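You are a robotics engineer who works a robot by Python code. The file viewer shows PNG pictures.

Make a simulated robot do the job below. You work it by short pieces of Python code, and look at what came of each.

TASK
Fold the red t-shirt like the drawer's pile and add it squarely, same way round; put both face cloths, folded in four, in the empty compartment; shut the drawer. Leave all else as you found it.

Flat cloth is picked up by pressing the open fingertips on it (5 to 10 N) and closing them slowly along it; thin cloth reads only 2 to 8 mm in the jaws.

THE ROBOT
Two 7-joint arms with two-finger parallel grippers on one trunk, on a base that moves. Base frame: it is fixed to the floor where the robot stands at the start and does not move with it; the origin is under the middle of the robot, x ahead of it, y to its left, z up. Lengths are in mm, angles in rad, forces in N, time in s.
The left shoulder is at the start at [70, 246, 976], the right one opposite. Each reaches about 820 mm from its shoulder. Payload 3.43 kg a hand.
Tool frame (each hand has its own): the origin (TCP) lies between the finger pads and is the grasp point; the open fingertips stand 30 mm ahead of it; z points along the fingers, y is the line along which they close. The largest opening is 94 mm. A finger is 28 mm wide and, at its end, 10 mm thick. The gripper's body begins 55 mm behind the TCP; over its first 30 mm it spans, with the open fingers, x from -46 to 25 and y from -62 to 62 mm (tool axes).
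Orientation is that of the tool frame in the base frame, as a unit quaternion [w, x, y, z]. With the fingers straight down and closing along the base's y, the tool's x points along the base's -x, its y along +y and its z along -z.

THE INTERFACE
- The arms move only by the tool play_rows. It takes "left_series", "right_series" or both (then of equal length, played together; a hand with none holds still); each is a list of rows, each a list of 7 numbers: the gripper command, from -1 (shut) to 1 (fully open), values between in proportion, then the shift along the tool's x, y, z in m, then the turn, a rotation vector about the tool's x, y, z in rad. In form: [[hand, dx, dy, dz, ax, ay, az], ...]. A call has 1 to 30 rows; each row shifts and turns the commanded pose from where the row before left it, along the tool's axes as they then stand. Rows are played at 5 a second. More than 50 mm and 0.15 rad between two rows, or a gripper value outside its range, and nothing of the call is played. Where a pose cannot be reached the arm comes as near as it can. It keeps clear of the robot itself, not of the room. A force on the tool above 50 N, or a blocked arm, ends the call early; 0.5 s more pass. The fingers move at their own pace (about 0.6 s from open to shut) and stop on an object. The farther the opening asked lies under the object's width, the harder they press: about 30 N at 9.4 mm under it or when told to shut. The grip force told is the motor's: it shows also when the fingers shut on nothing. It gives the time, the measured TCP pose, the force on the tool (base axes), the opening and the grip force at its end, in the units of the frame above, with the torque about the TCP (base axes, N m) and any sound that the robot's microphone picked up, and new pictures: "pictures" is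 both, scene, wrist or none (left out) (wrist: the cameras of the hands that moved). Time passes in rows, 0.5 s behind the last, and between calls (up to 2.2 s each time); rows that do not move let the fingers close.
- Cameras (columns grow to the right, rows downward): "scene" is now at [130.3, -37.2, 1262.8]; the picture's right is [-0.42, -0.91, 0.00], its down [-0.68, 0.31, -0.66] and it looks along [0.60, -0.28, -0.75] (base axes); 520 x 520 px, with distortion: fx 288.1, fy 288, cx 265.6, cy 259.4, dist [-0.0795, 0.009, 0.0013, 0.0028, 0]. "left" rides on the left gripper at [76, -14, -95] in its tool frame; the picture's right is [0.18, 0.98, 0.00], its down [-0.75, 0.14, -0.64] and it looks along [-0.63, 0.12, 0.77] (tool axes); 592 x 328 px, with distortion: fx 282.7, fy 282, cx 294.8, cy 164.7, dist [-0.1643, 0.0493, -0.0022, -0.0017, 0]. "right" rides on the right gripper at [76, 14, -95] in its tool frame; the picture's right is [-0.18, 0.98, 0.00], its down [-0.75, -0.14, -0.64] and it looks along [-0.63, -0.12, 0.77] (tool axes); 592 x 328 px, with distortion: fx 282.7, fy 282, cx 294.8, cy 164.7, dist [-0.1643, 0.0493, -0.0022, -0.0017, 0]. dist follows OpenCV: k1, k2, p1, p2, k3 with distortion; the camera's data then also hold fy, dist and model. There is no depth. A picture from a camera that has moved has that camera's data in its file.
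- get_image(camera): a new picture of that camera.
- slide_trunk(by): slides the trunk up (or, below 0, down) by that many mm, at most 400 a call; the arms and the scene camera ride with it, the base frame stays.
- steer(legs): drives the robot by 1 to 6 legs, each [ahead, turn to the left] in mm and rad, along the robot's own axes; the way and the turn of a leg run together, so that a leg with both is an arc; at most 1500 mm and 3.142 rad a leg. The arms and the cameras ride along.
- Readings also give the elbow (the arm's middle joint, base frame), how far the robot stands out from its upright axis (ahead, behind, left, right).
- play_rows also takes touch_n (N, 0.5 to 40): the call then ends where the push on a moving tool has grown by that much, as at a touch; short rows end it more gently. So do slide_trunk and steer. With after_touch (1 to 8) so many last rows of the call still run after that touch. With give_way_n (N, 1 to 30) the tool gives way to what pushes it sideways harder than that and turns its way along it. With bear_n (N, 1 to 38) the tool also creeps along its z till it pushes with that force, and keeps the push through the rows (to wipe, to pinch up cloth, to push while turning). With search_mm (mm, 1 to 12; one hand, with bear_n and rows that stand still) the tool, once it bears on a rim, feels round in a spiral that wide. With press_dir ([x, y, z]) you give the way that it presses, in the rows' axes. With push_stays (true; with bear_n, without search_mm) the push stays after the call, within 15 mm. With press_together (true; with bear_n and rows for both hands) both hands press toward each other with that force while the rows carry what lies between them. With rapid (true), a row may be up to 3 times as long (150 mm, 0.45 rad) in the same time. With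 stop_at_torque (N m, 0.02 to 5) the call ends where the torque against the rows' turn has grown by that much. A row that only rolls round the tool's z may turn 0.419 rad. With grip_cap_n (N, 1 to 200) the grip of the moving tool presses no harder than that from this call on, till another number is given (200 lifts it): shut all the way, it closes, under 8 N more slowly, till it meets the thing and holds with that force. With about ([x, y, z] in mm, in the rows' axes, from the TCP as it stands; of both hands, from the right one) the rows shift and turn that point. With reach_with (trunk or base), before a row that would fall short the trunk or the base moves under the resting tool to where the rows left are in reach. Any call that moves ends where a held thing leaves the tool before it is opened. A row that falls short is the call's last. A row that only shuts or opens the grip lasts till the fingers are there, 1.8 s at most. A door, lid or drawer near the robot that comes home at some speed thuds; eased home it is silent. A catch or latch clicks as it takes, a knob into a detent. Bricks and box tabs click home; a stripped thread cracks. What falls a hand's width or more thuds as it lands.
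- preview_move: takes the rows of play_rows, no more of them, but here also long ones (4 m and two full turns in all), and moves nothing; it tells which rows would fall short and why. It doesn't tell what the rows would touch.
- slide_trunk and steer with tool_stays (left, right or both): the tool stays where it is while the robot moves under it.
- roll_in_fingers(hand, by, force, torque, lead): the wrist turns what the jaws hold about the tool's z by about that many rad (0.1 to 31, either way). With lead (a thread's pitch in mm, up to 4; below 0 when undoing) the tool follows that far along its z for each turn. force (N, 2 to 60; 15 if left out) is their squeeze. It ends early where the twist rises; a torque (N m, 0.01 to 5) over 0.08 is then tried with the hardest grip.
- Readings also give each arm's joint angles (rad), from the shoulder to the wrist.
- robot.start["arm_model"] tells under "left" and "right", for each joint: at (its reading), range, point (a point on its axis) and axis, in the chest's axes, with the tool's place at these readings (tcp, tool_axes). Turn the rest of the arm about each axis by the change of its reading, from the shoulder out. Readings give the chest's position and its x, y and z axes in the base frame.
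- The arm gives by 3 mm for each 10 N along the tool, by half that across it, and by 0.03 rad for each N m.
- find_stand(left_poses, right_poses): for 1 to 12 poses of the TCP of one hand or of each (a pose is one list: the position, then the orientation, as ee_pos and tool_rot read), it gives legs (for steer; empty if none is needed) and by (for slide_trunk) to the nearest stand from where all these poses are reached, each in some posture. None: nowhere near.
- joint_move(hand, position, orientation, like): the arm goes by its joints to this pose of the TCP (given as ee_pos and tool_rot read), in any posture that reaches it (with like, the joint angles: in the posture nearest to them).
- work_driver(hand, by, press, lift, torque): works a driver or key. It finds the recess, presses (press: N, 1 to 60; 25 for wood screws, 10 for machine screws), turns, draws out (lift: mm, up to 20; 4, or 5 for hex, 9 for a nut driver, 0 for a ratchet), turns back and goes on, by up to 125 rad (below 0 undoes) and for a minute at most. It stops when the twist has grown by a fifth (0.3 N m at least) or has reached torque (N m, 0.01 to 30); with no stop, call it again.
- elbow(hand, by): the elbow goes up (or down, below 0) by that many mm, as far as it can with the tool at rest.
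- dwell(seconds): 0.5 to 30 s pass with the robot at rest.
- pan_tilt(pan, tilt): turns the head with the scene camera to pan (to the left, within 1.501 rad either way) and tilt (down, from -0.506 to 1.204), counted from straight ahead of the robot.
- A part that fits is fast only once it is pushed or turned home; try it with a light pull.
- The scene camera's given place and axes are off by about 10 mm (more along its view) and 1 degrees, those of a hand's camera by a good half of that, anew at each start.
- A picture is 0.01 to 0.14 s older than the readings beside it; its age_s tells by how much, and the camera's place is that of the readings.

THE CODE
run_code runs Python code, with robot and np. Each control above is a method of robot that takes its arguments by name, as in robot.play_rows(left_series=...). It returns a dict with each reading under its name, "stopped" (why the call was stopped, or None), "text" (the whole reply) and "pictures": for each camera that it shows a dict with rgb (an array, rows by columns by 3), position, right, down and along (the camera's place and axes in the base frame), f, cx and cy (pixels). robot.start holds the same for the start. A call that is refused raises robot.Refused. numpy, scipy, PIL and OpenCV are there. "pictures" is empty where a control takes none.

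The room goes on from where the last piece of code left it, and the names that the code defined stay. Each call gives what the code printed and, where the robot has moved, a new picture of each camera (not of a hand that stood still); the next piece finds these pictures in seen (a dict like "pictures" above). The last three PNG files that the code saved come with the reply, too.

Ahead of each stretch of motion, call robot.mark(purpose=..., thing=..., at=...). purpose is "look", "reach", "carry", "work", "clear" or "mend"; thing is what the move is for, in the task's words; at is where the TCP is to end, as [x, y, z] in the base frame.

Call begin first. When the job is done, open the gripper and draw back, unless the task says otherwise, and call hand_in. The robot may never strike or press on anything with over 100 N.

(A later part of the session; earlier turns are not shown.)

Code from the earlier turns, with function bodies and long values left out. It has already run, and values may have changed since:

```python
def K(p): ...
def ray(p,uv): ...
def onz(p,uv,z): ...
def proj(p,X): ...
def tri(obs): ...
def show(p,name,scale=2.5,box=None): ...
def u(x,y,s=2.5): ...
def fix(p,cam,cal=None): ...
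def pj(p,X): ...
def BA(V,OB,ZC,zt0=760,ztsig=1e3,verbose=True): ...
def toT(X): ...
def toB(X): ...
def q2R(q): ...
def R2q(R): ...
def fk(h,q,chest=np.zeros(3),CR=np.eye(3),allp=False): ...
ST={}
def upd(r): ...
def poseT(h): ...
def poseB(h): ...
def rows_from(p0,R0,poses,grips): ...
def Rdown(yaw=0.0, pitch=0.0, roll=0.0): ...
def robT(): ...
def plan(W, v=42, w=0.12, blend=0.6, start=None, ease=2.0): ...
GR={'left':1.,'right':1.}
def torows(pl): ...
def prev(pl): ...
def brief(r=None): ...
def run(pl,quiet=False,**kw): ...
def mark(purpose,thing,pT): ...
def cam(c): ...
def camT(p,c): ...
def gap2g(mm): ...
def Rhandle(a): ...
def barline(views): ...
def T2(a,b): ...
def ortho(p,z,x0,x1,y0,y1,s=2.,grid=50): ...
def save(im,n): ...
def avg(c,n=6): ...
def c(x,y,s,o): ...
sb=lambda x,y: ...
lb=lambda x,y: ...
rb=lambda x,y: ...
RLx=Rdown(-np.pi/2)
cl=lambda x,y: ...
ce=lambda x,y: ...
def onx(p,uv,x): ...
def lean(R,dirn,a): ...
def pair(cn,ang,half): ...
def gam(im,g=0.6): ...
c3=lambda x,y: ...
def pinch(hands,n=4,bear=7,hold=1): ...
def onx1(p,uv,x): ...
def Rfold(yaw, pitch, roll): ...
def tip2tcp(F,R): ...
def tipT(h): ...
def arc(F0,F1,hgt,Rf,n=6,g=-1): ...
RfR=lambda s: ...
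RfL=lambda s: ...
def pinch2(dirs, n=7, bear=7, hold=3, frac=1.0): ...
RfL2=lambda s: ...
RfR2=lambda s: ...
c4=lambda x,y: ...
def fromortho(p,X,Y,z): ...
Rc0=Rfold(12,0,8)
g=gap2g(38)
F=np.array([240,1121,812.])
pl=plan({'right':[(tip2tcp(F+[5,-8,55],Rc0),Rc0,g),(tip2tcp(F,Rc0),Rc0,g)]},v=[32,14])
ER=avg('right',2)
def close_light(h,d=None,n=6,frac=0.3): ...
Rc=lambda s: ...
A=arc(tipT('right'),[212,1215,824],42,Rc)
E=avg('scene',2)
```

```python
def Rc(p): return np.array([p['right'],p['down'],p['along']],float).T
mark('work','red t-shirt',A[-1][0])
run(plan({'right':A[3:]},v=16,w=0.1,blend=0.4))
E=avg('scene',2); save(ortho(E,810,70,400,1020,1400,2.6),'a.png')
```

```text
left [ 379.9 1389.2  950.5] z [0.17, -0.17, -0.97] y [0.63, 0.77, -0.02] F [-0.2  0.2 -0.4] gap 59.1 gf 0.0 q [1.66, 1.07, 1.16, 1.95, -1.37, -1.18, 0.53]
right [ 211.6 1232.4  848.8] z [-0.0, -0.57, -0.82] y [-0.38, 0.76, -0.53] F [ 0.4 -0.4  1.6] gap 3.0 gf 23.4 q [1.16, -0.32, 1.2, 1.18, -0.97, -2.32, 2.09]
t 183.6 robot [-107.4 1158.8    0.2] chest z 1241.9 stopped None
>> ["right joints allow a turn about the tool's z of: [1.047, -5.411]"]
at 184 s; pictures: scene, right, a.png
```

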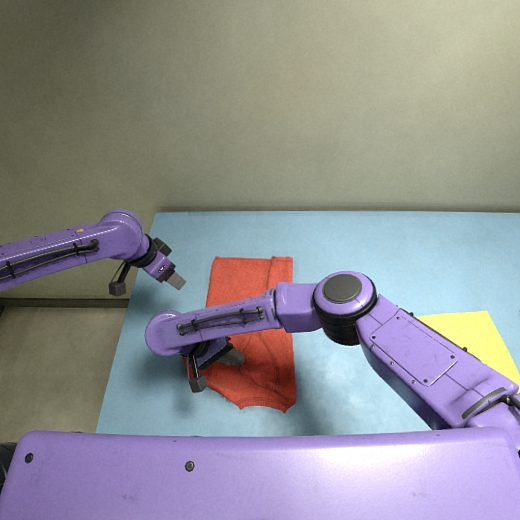

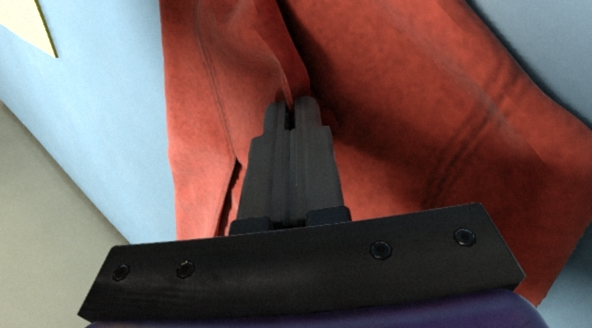

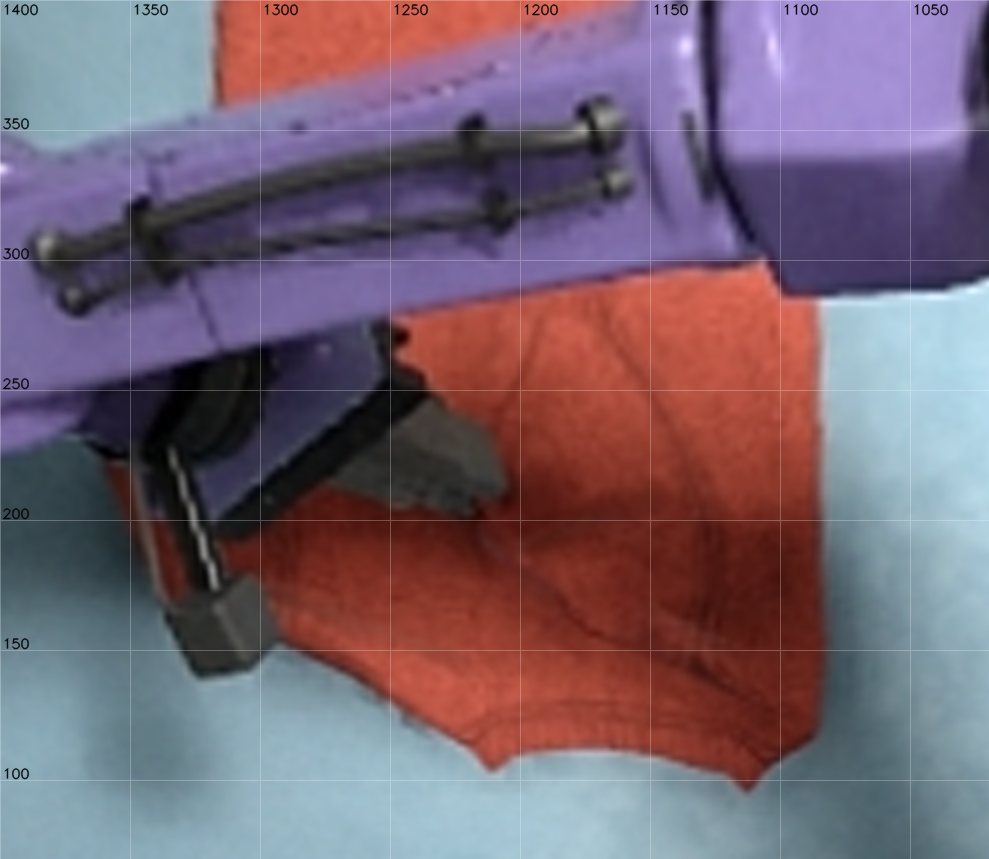

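```python
pR,RR_=poseT('right')
mark('clear','red t-shirt',[240,1230,950])
run(plan({'right':[(pR+[-2,-15,-2],RR_,-1)]},v=8,ease=1),quiet=True)
upd(robot.play_rows(right_series=[[gap2g(24),0,0,0,0,0,0]])); GR['right']=gap2g(24)
pR,RR_=poseT('right')
pl=plan({'right':[(pR+[0,30,40],RR_,None),([330,1215,960],Rfold(0,0,0),gap2g(46))]},v=[18,30],w=0.12)
if prev(pl): run(pl)
E=avg('scene',3); save(ortho(E,806,70,600,950,1420,2.2),'a.png')
```

```text
11 rows: every row is in reach
left [ 379.9 1389.4  950.4] z [0.17, -0.17, -0.97] y [0.63, 0.77, -0.02] F [-0.1  0.1 -0.2] gap 59.1 gf 0.1 q [1.66, 1.07, 1.16, 1.95, -1.36, -1.18, 0.53]
right [ 329.3 1215.7  960.5] z [-0.0, -0.01, -1.0] y [0.0, 1.0, -0.01] F [-0.1 -0.4  0. ] gap 45.0 gf 0.0 q [1.24, 0.16, 1.66, 1.56, -1.25, -1.97, 2.02]
t 187.8 robot [-107.5 1158.7    0.2] chest z 1241.1 stopped None
>> ["right joints allow a turn about the tool's z of: [1.047, -5.236]"]
at 188 s; pictures: scene, right, a.png
```

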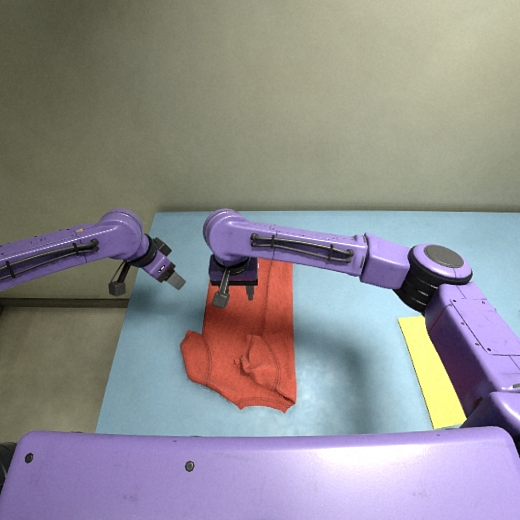

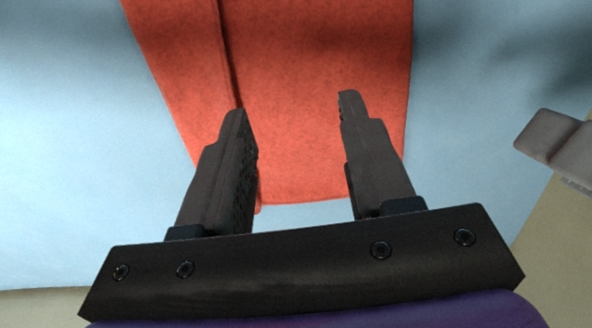

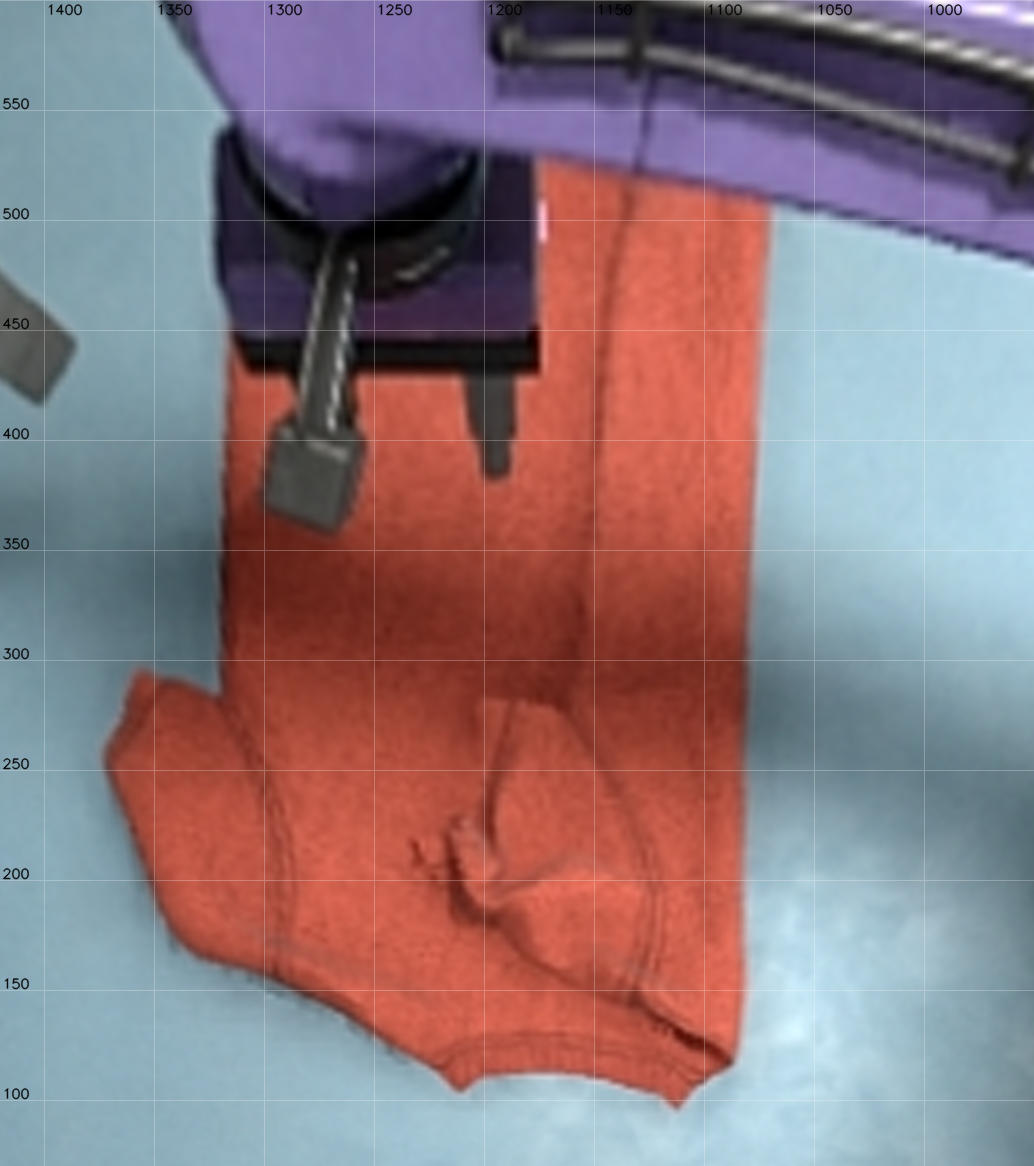

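```python
FL=np.array([506,1304,812.]); FR=np.array([215,1342,813.]); gL_,gR_=gap2g(36),gap2g(46)
app={'left':[(tip2tcp(FL+[0,5,50],RfL2(0)),RfL2(0),gL_),(tip2tcp(FL,RfL2(0)),RfL2(0),gL_)],
     'right':[(tip2tcp(FR+[0,-5,50],RfR2(0)),RfR2(0),gR_),(tip2tcp(FR,RfR2(0)),RfR2(0),gR_)]}
ok=prev(plan({'left':app['left']+arc([506,1288,807],[506,1208,823],34,RfL2),'right':app['right']+arc([215,1321,807],[215,1203,832],50,RfR2)},v=40))
if ok:
    mark('reach','red t-shirt',app['left'][-1][0])
    run(plan(app,v=[34,16]),quiet=True)
    r=upd(robot.play_rows(left_series=[[gL_,0,0,0,0,0,0]]*4,right_series=[[gR_,0,0,0,0,0,0]]*4,bear_n=7)); brief(r); print(tipT('left'),tipT('right'))
```

```text
16 rows: every row is in reach
left [ 497.4 1306.7  836.3] z [0.34, -0.13, -0.93] y [-0.0, 0.99, -0.14] F [-2.6  0.7  5.8] gap 34.9 gf 0.0 q [1.4, 0.52, 1.14, 1.31, -1.63, -0.84, 1.24]
right [ 214.8 1344.2  840.2] z [0.0, -0.1, -1.0] y [0.0, 1.0, -0.1] F [-0.1 -0.5  0.9] gap 45.0 gf 0.1 q [1.04, -0.35, 1.4, 1.12, -1.48, -1.78, 2.12]
t 192.0 robot [-107.5 1158.7    0.2] chest z 1242.3 stopped None
>> ['left_mean force: [-0.57, 1.59, 2.92]', 'right_mean force: [-0.2, -0.43, 0.72]', "left joints allow a turn about the tool's z of: [4.189, -1.745]", "right joints allow a turn about the tool's z of: [0.873, -2.967]"]
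[ 507.5 1302.8  808.3] [ 214.8 1341.4  810.3]
at 192 s; pictures: scene, right, left
```

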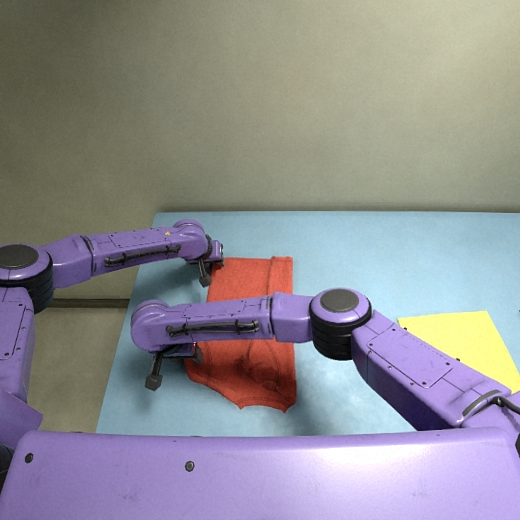

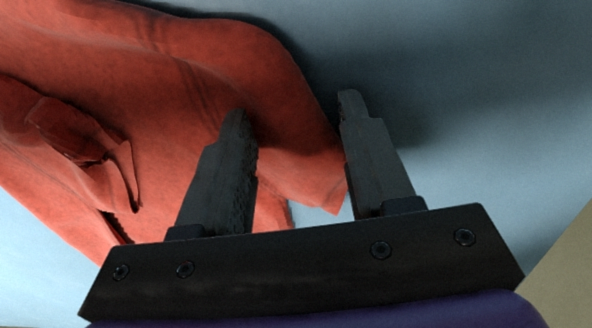

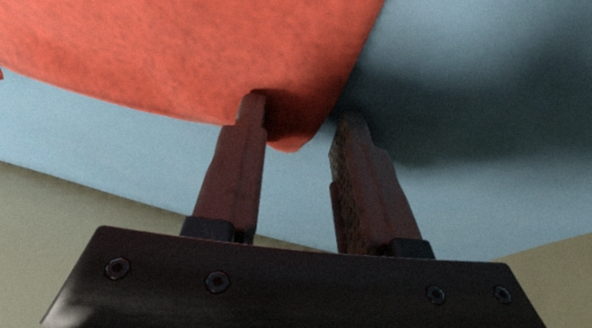

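```python
pinch2({'left':[0,-1,0],'right':[0,-1,0]},hold=5)
if ST['left_finger_gap']>1.5 and ST['right_finger_gap']>1.5:
    W={'left':arc(tipT('left'),[507,1207,823],34,RfL2),'right':arc(tipT('right'),[215,1202,831],50,RfR2)}
    pl=plan(W,v=16,w=0.1,blend=0.4)
    mark('work','red t-shirt',W['right'][-1][0])
    if prev(pl): run(pl)
E=avg('scene',3); save(ortho(E,806,70,600,950,1420,2.0),'a.png')
```

```text
left [ 498.2 1290.9  834.3] z [0.34, -0.14, -0.93] y [-0.0, 0.99, -0.14] F [-0.5  2.   5.2] gap 2.4 gf 28.1 q [1.39, 0.48, 1.14, 1.29, -1.63, -0.83, 1.26]
right [ 214.2 1323.7  832.1] z [0.0, -0.09, -1.0] y [0.0, 1.0, -0.09] F [0.6 1.4 5.4] gap 4.2 gf 30.0 q [1.06, -0.27, 1.36, 1.22, -1.48, -1.75, 2.14]
t 194.9 robot [-107.4 1158.8    0.2] chest z 1242.3 stopped None
>> ['left_mean force: [1.13, 1.61, 4.8]', 'right_mean force: [1.1, 0.88, 5.99]', "left joints allow a turn about the tool's z of: [4.189, -1.745]", "right joints allow a turn about the tool's z of: [0.873, -5.061]"]
tips {'left': array([ 508.4, 1286.8,  806.4]), 'right': array([ 214.4, 1320.9,  802.2])}
14 rows: every row is in reach
left [ 493.6 1190.8  842. ] z [0.44, 0.52, -0.74] y [0.0, 0.82, 0.58] F [-0.1  0.4 -0.8] gap 2.4 gf 27.2 q [1.32, -0.25, 0.92, 0.72, -1.56, -1.57, 1.59]
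right [ 216.5 1181.8  853. ] z [-0.0, 0.61, -0.79] y [-0.0, 0.79, 0.61] F [-1.   1.1 -1. ] gap 4.1 gf 29.9 q [0.83, 0.7, 1.56, 2.03, -1.92, -0.88, 1.56]
t 198.2 robot [-107.4 1158.8    0.2] chest z 1241.6 stopped None
>> ["left joints allow a turn about the tool's z of: [4.538, -1.396]", "right joints allow a turn about the tool's z of: [1.571, -5.76]"]
at 198 s; pictures: scene, right, left, a.png
```

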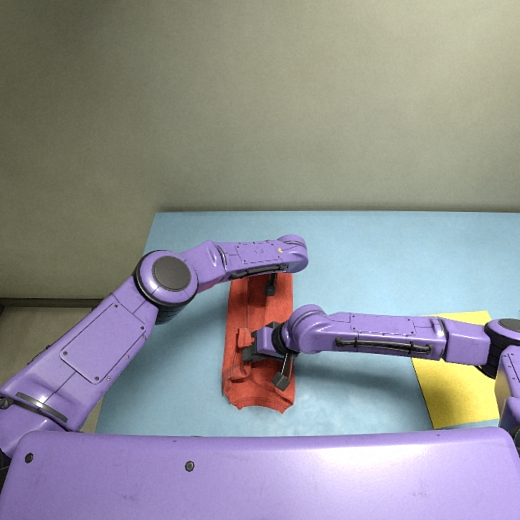

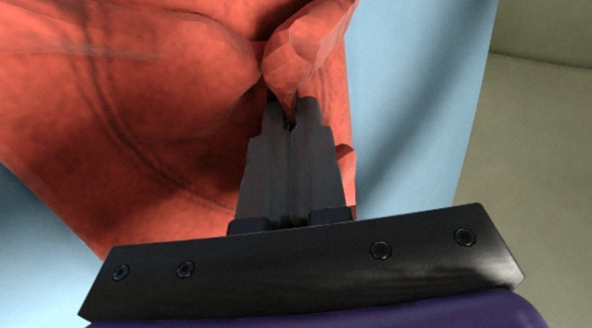

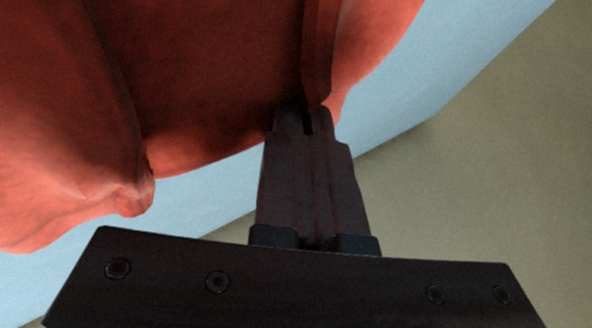

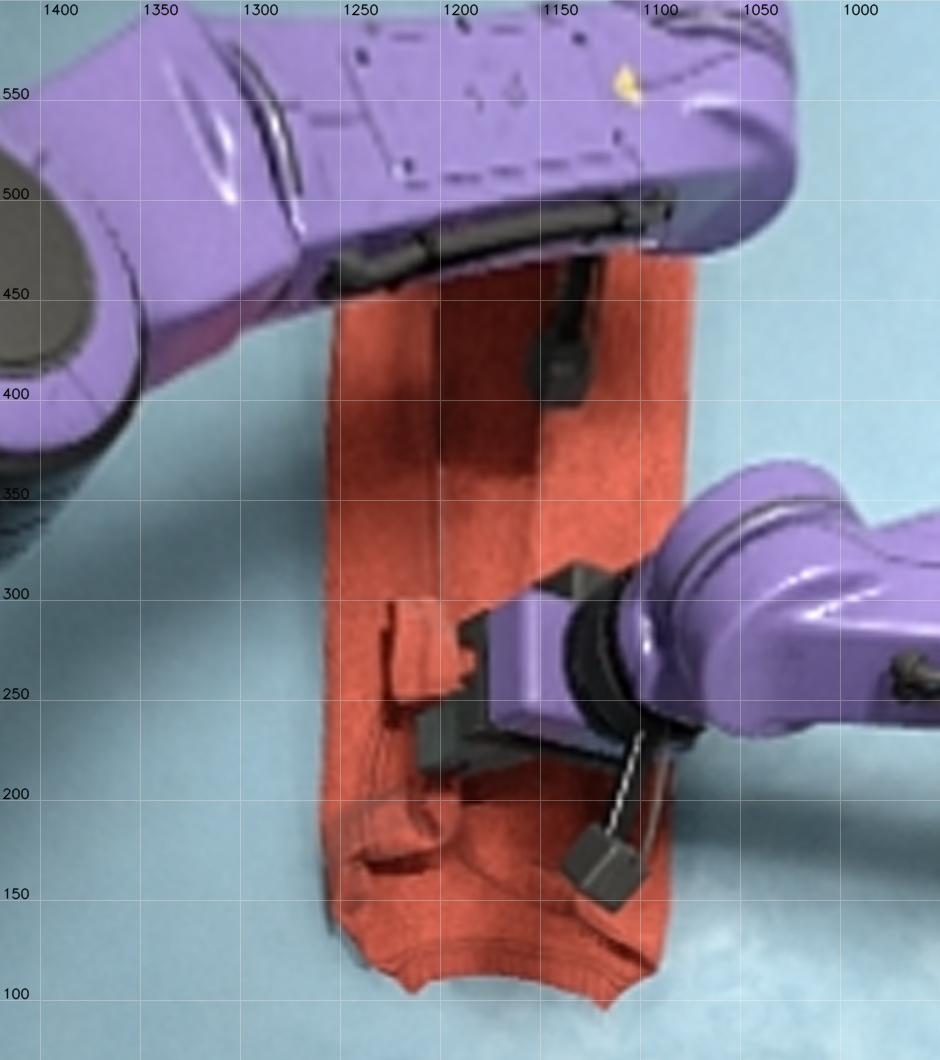

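```python
pL,RL_=poseT('left'); pR,RR_=poseT('right')
mark('work','red t-shirt',pR+[0,-9,-2])
run(plan({'left':[(pL+[0,-8,0],RL_,-1)],'right':[(pR+[-2,-10,-2],RR_,-1)]},v=8,ease=1),quiet=True)
mark('clear','red t-shirt',[260,1010,960])
upd(robot.play_rows(left_series=[[gap2g(20),0,0,0,0,0,0]],right_series=[[gap2g(24),0,0,0,0,0,0]])); GR.update(left=gap2g(20),right=gap2g(24))
pL,RL_=poseT('left'); pR,RR_=poseT('right')
pl=plan({'right':[(pR+[0,-40,40],RR_,None),([270,1030,960],Rfold(70,0,0),gap2g(70))],'left':[(pL+[-15,-35,42],RL_,None),([300,1300,970],Rfold(-70,0,0),gap2g(70))]},v=[18,36],w=0.12)
if prev(pl): run(pl)
E=avg('scene',4); EL=avg('left',2); ER=avg('right',2)
save(ortho(E,806,70,600,1000,1350,2.2),'a.png'); show(ER,'b.png',4,(150,0,500,250)); show(EL,'c.png',4,(100,0,450,250))
```

```text
17 rows: every row is in reach
left [ 299.5 1299.9  970.8] z [0.0, 0.0, -1.0] y [0.94, 0.34, 0.0] F [ 0.3 -0.7 -0.2] gap 69.4 gf 0.1 q [1.72, 0.81, 1.17, 2.1, -1.19, -1.51, 0.49]
right [ 269.7 1030.1  960.9] z [0.0, -0.0, -1.0] y [-0.94, 0.34, -0.0] F [-0.1  0.1  0. ] gap 69.1 gf 0.1 q [1.36, 0.85, 1.49, 2.19, -1.28, -1.76, 0.68]
t 204.2 robot [-107.4 1158.8    0.2] chest z 1241.9 stopped None
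>> ["left joints allow a turn about the tool's z of: [3.665, -4.014]", "right joints allow a turn about the tool's z of: [2.443, -3.84]"]
at 204 s; pictures: scene, right, left, a.png, b.png, c.png
```

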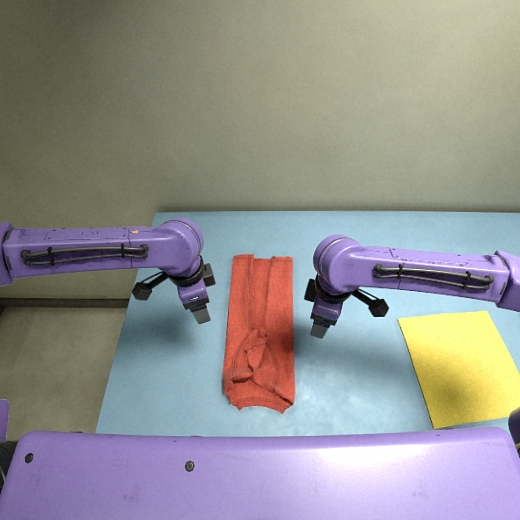

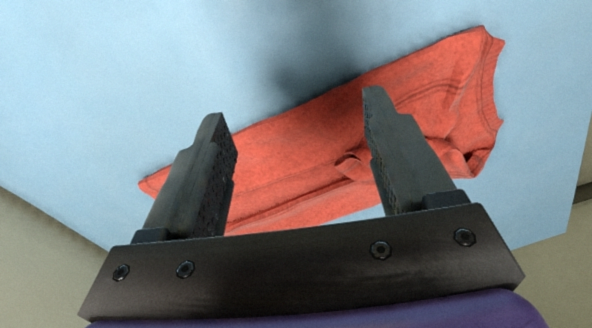

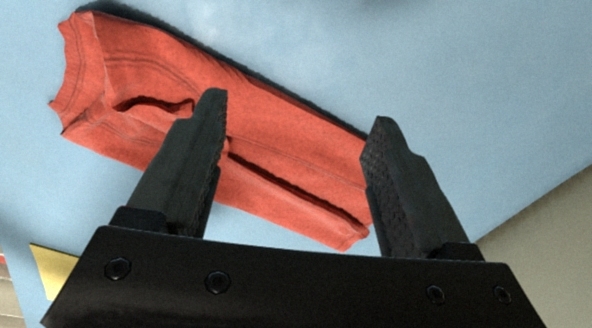

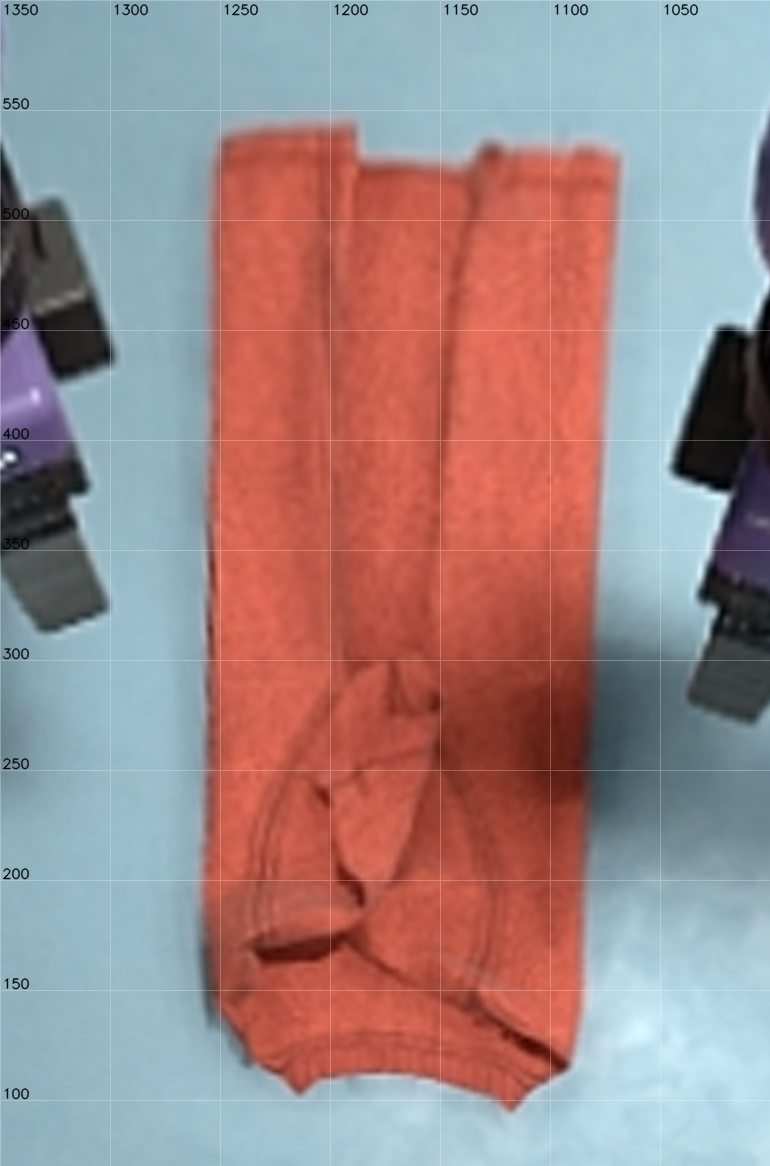

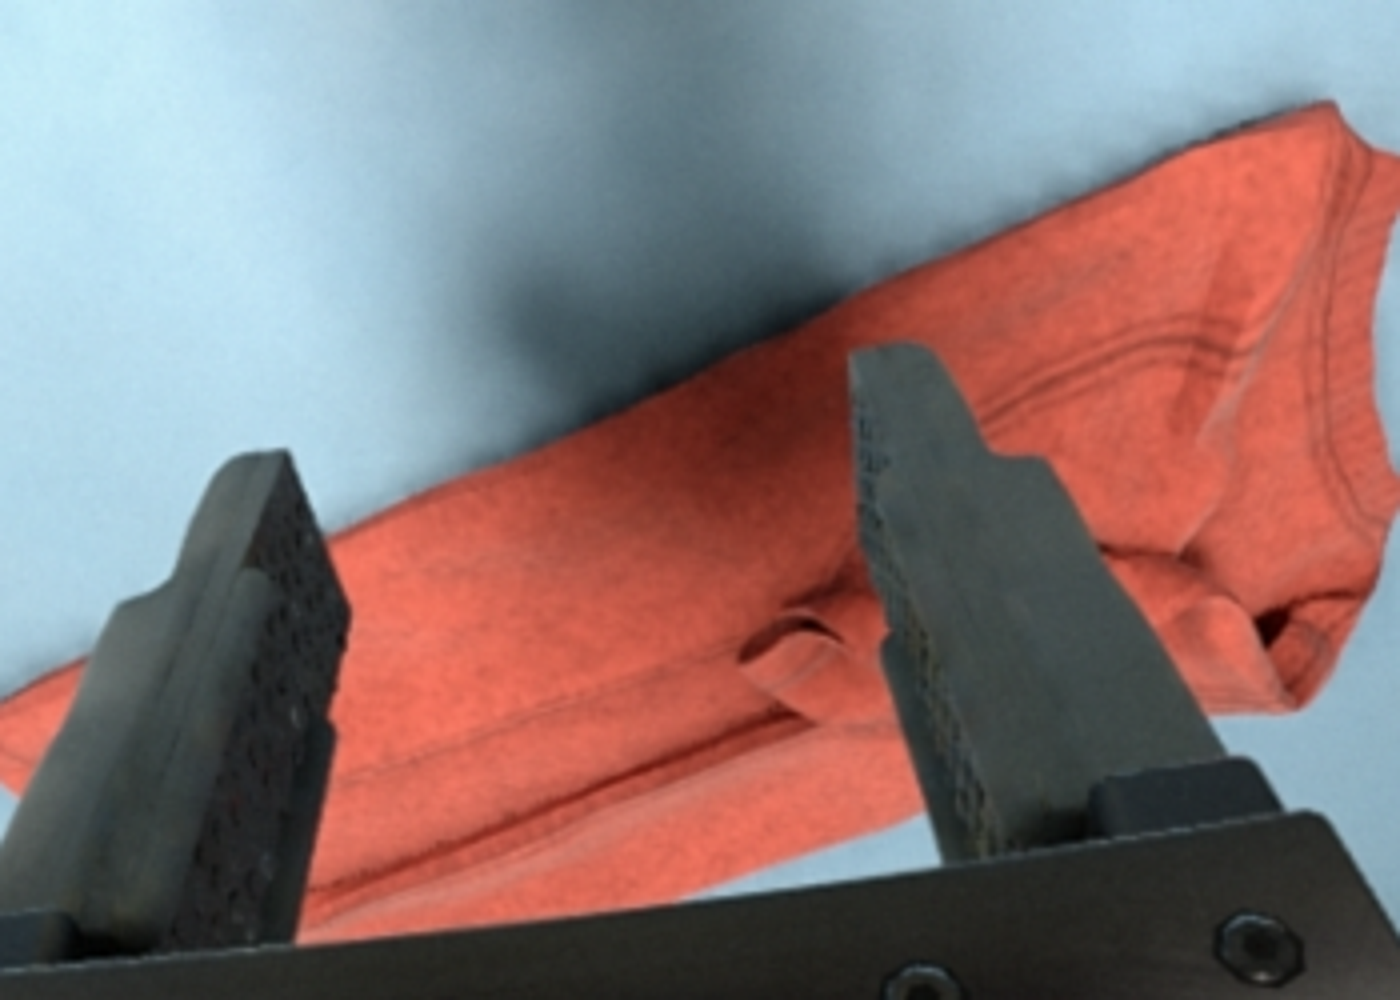

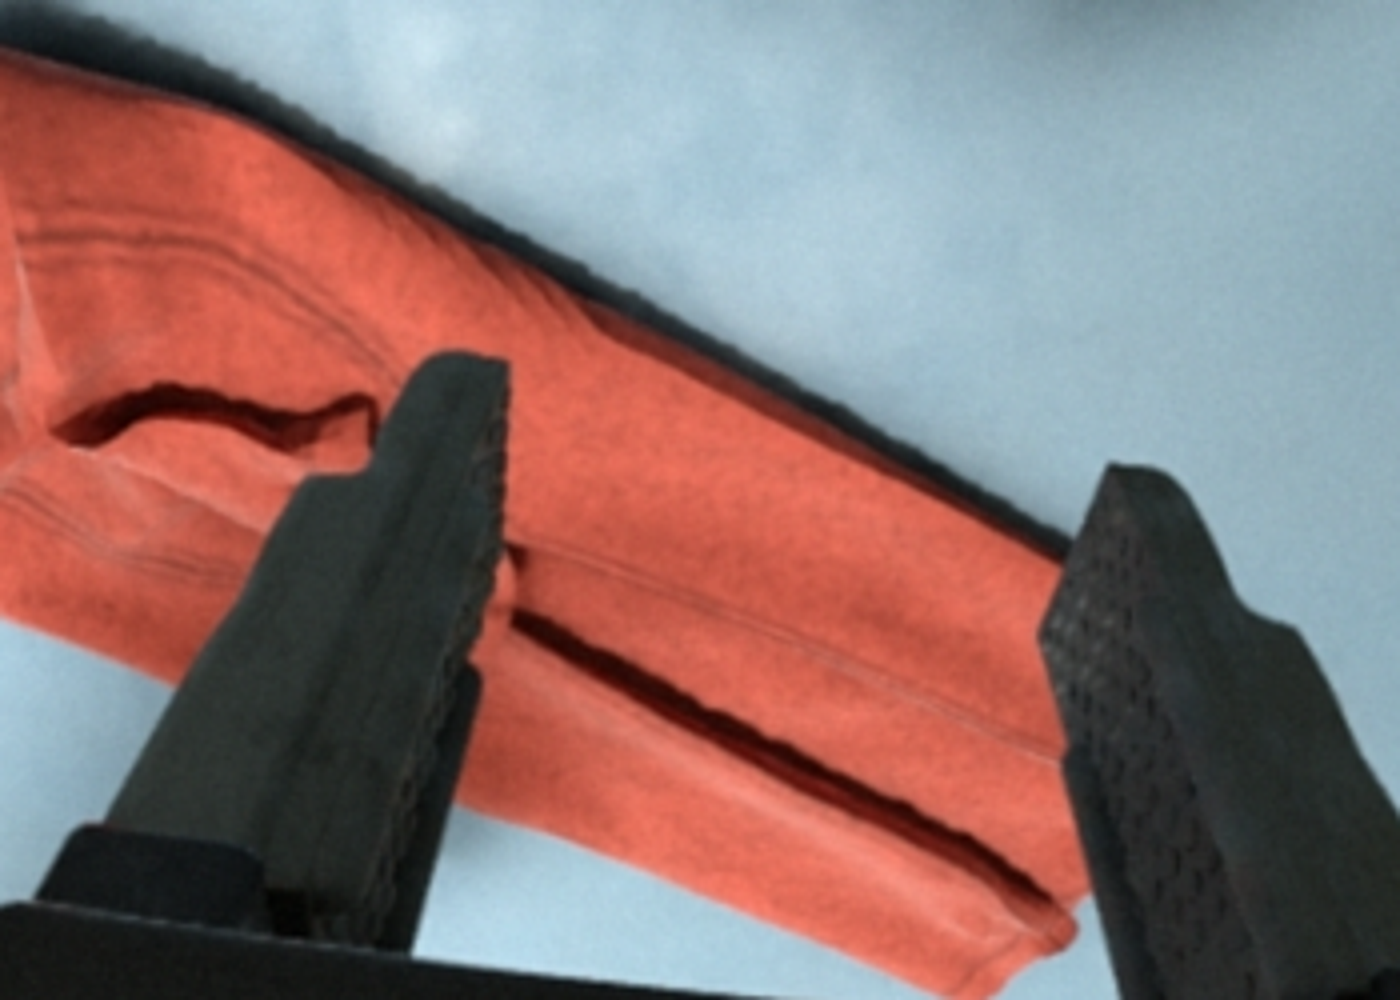

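```python
cL=lambda x,y:c(x,y,4,(100,0)); cR=lambda x,y:c(x,y,4,(150,0))
print('corner',tri([(EL,cL(372,399)),(E,fromortho(E,243,1207,806))]))
print('fold pt',tri([(EL,cL(50,436)),(E,fromortho(E,188,1185,806)),(ER,cR(1215,600))]))
print('shoulder',tri([(ER,cR(1297,710)),(E,fromortho(E,170,1238,806))]))
print('ridge',tri([(EL,cL(165,418)),(E,fromortho(E,212,1196,806))]))
print('cuff',tri([(ER,cR(738,660)),(E,fromortho(E,301,1160,806))]))
show(E,'a.png',12,(215,315,300,420)); show(EL,'b.png',7,(40,0,240,170))
```

```text
corner (array([ 240.6, 1206.7,  812.2]), [array([0.2, 0.3]), array([-0.1,  0.1])])
fold pt (array([ 178.2, 1182.9,  844.8]), [array([-2.1, -0.9]), array([0.2, 0.1]), array([-2.1,  0.7])])
shoulder (array([ 161.4, 1233.4,  846.7]), [array([ 0.2, -0.3]), array([-0.1, -0.2])])
ridge (array([ 202.3, 1194.7,  837.6]), [array([0.6, 0.9]), array([-0.2,  0.4])])
cuff (array([ 295.3, 1159.9,  819.1]), [array([-0.2,  0.2]), array([0. , 0.2])])
at 204 s; pictures: a.png, b.png
```

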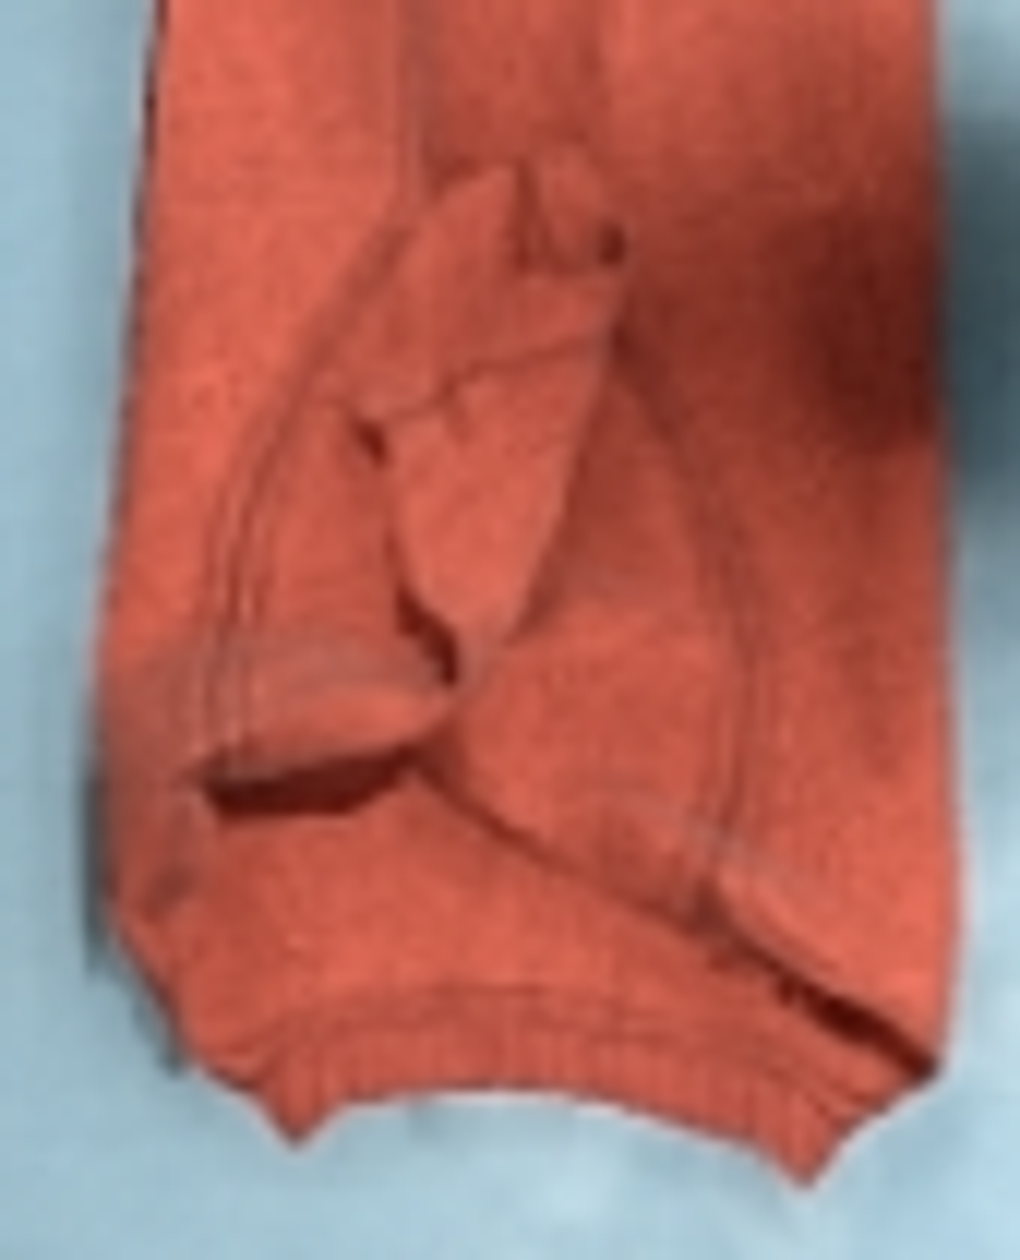

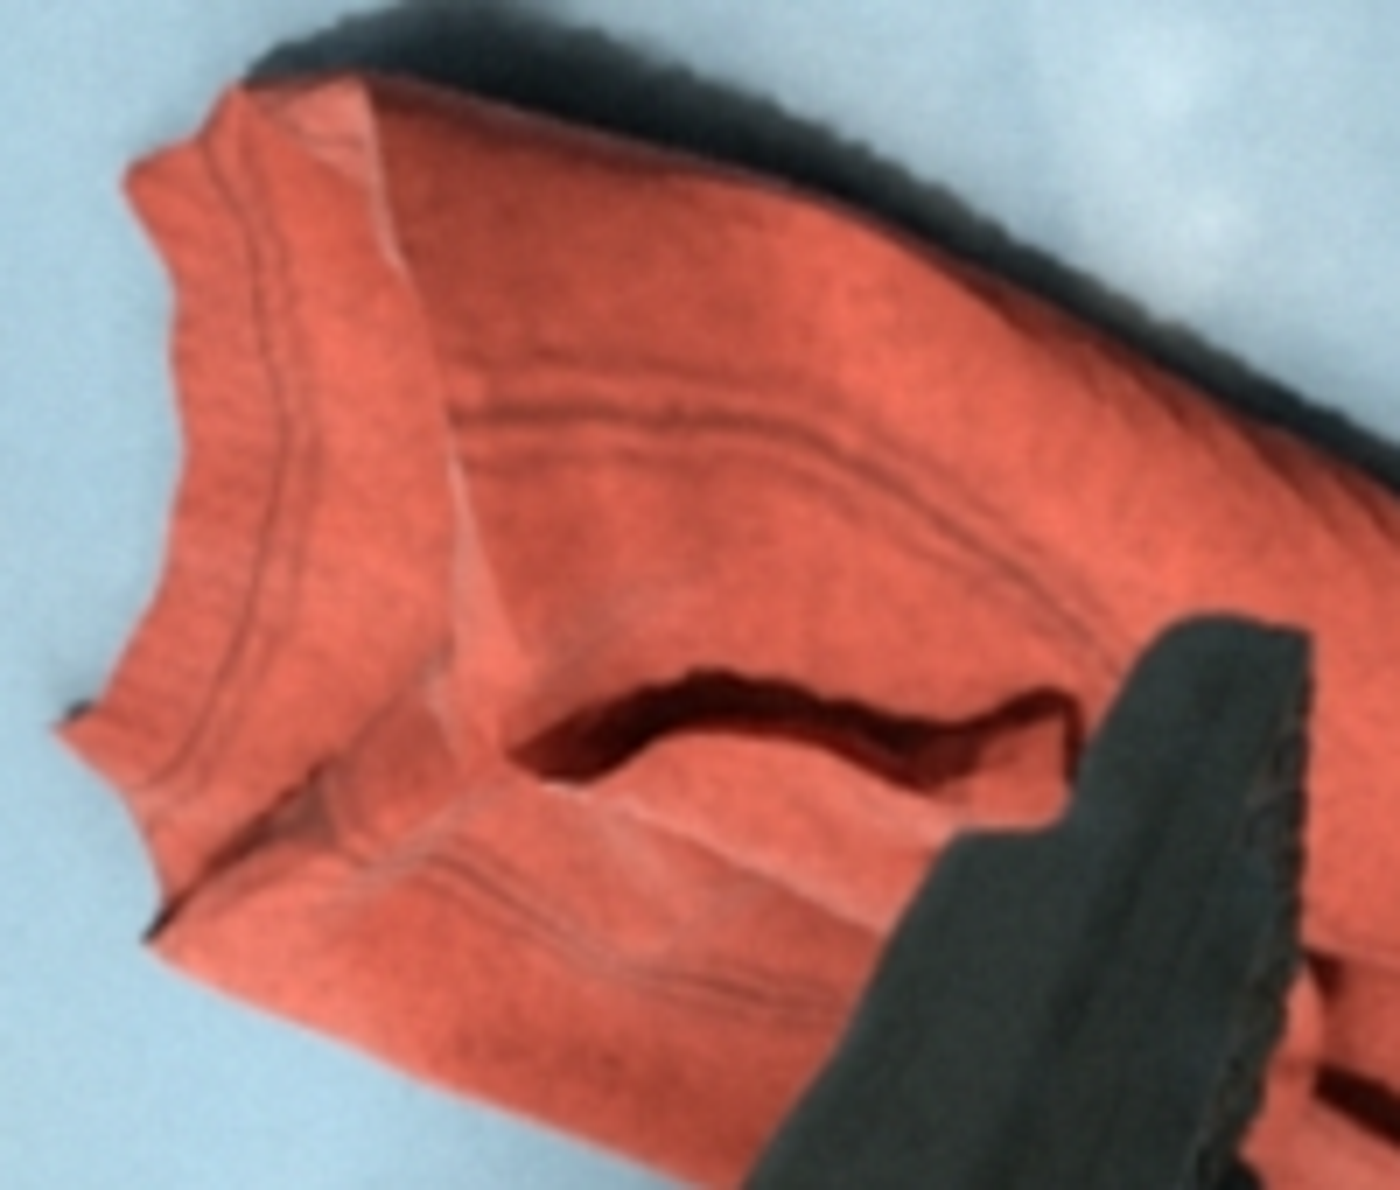

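```python
Rk=lambda s:Rfold(-12-10*s,0,-8+43*s); g=gap2g(38)
F=np.array([231,1198,816.])
mark('reach','red t-shirt',tip2tcp(F,Rk(0)))
pl=plan({'right':[(tip2tcp(F+[5,0,60],Rk(0)),Rk(0),g),(tip2tcp(F,Rk(0)),Rk(0),g)],'left':[([200,1400,950],RLx,gap2g(60)),([195,1400,945],RLx,None)]},v=[32,14])
if prev(pl): run(pl)
ER=avg('right',2); show(ER,'a.png',4,(150,0,450,240))
```

```text
19 rows: every row is in reach
left [ 195.2 1400.   944.9] z [-0.0, -0.0, -1.0] y [1.0, 0.0, -0.0] F [0.  0.  0.4] gap 60.4 gf 0.1 q [1.7, 1.37, 1.0, 2.49, -1.46, -1.53, 0.04]
right [ 231.7 1202.   845.2] z [-0.0, -0.13, -0.99] y [0.21, 0.97, -0.13] F [0.1 0.1 1.1] gap 38.1 gf 0.1 q [1.28, 0.1, 1.23, 1.66, -1.4, -1.66, 2.38]
t 208.7 robot [-107.4 1158.8    0.2] chest z 1242.3 stopped None
>> ["left joints allow a turn about the tool's z of: [2.967, -2.967]", "right joints allow a turn about the tool's z of: [0.698, -5.411]"]
at 209 s; pictures: scene, right, left, a.png
```

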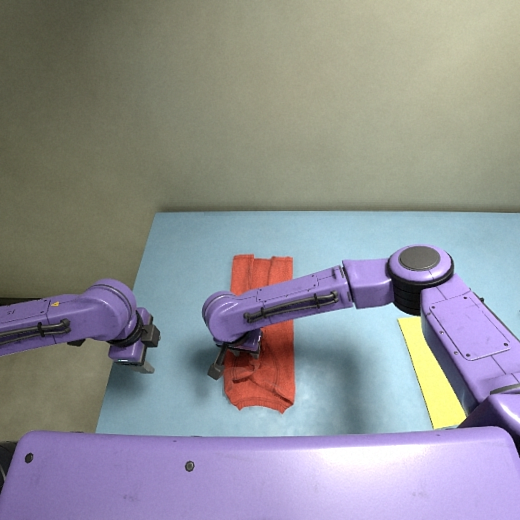

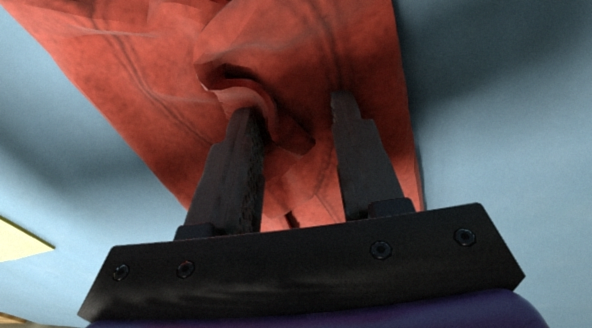

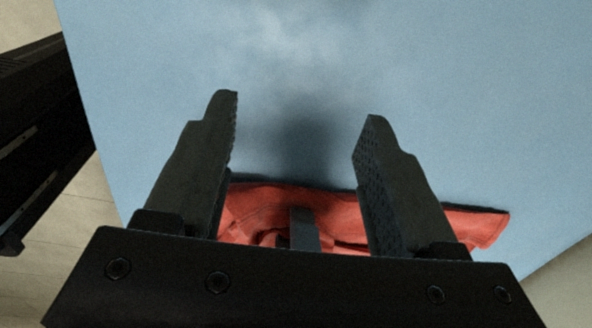

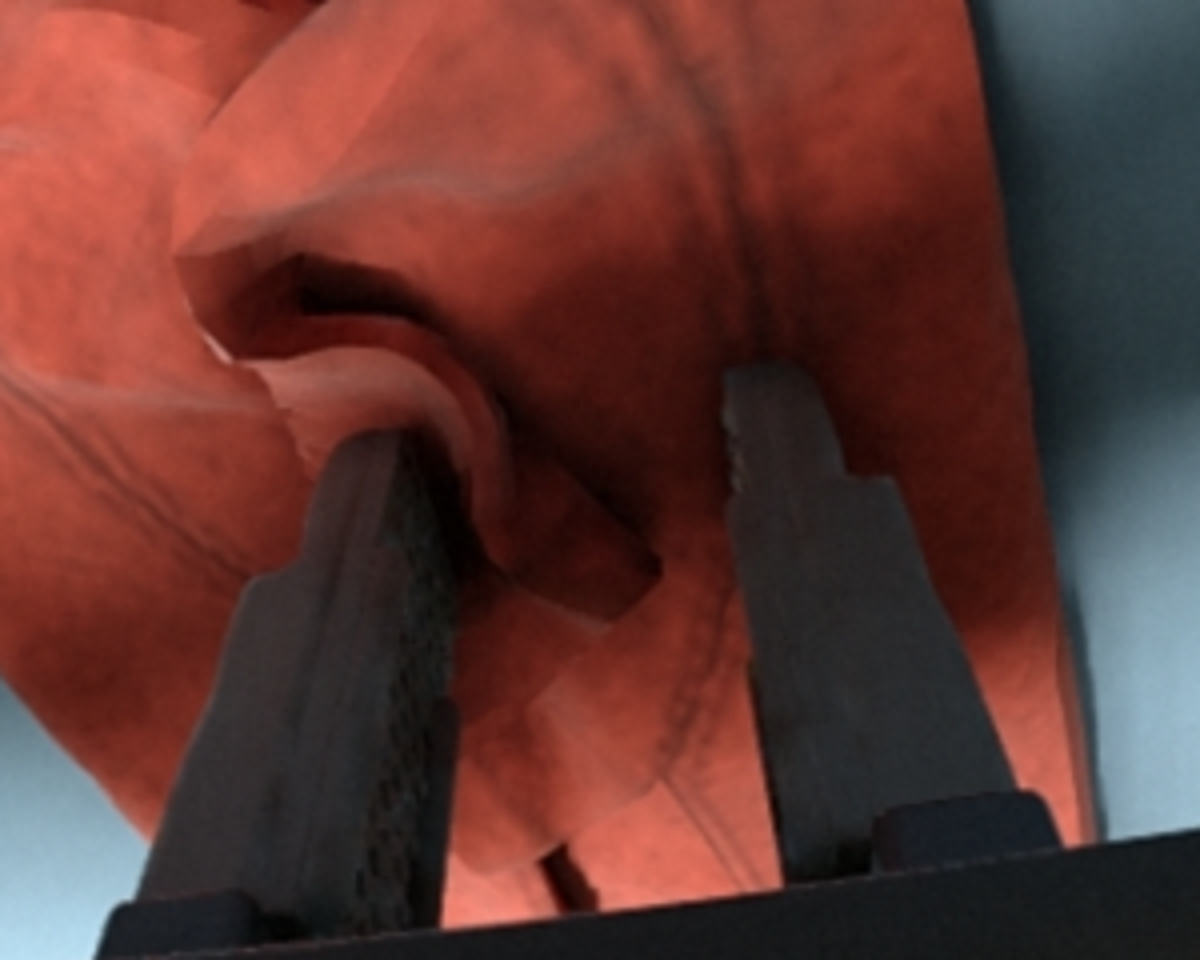

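```python
close_light('right',frac=-0.4)
if ST['right_finger_gap']>1.5:
    A=arc(tipT('right'),[217,1134,832],34,Rk)
    mark('work','red t-shirt',A[-1][0])
    run(plan({'right':A},v=14,w=0.1,blend=0.4))
E=avg('scene',2); save(ortho(E,810,70,400,1020,1320,3),'a.png')
```

```text
left [ 195.3 1400.1  945. ] z [-0.0, -0.0, -1.0] y [1.0, 0.0, -0.0] F [ 0.1 -0.1  0.4] gap 60.4 gf 0.1 q [1.7, 1.37, 1.0, 2.49, -1.46, -1.53, 0.04]
right [ 230.2 1195.9  846.2] z [-0.0, -0.13, -0.99] y [0.21, 0.97, -0.13] F [0.3 0.3 0.9] gap 4.6 gf 30.0 q [1.28, 0.12, 1.23, 1.69, -1.4, -1.65, 2.39]
t 210.6 robot [-107.4 1158.8    0.2] chest z 1242.3 stopped None
>> ["right joints allow a turn about the tool's z of: [0.698, -5.411]"]
left [ 194.3 1400.1  945. ] z [-0.0, -0.0, -1.0] y [1.0, 0.0, -0.0] F [0.1 0.1 0. ] gap 60.4 gf 0.0 q [1.7, 1.37, 1.0, 2.5, -1.46, -1.54, 0.04]
right [ 217.2 1116.6  856.7] z [0.0, 0.57, -0.82] y [0.37, 0.76, 0.53] F [-0.6  1.8 -0.4] gap 4.4 gf 29.9 q [1.03, 0.89, 1.38, 2.13, -1.85, -0.78, 1.87]
t 213.5 robot [-107.4 1158.8    0.2] chest z 1241.4 stopped None
>> ["right joints allow a turn about the tool's z of: [1.222, -6.109]"]
at 213 s; pictures: scene, right, a.png
```

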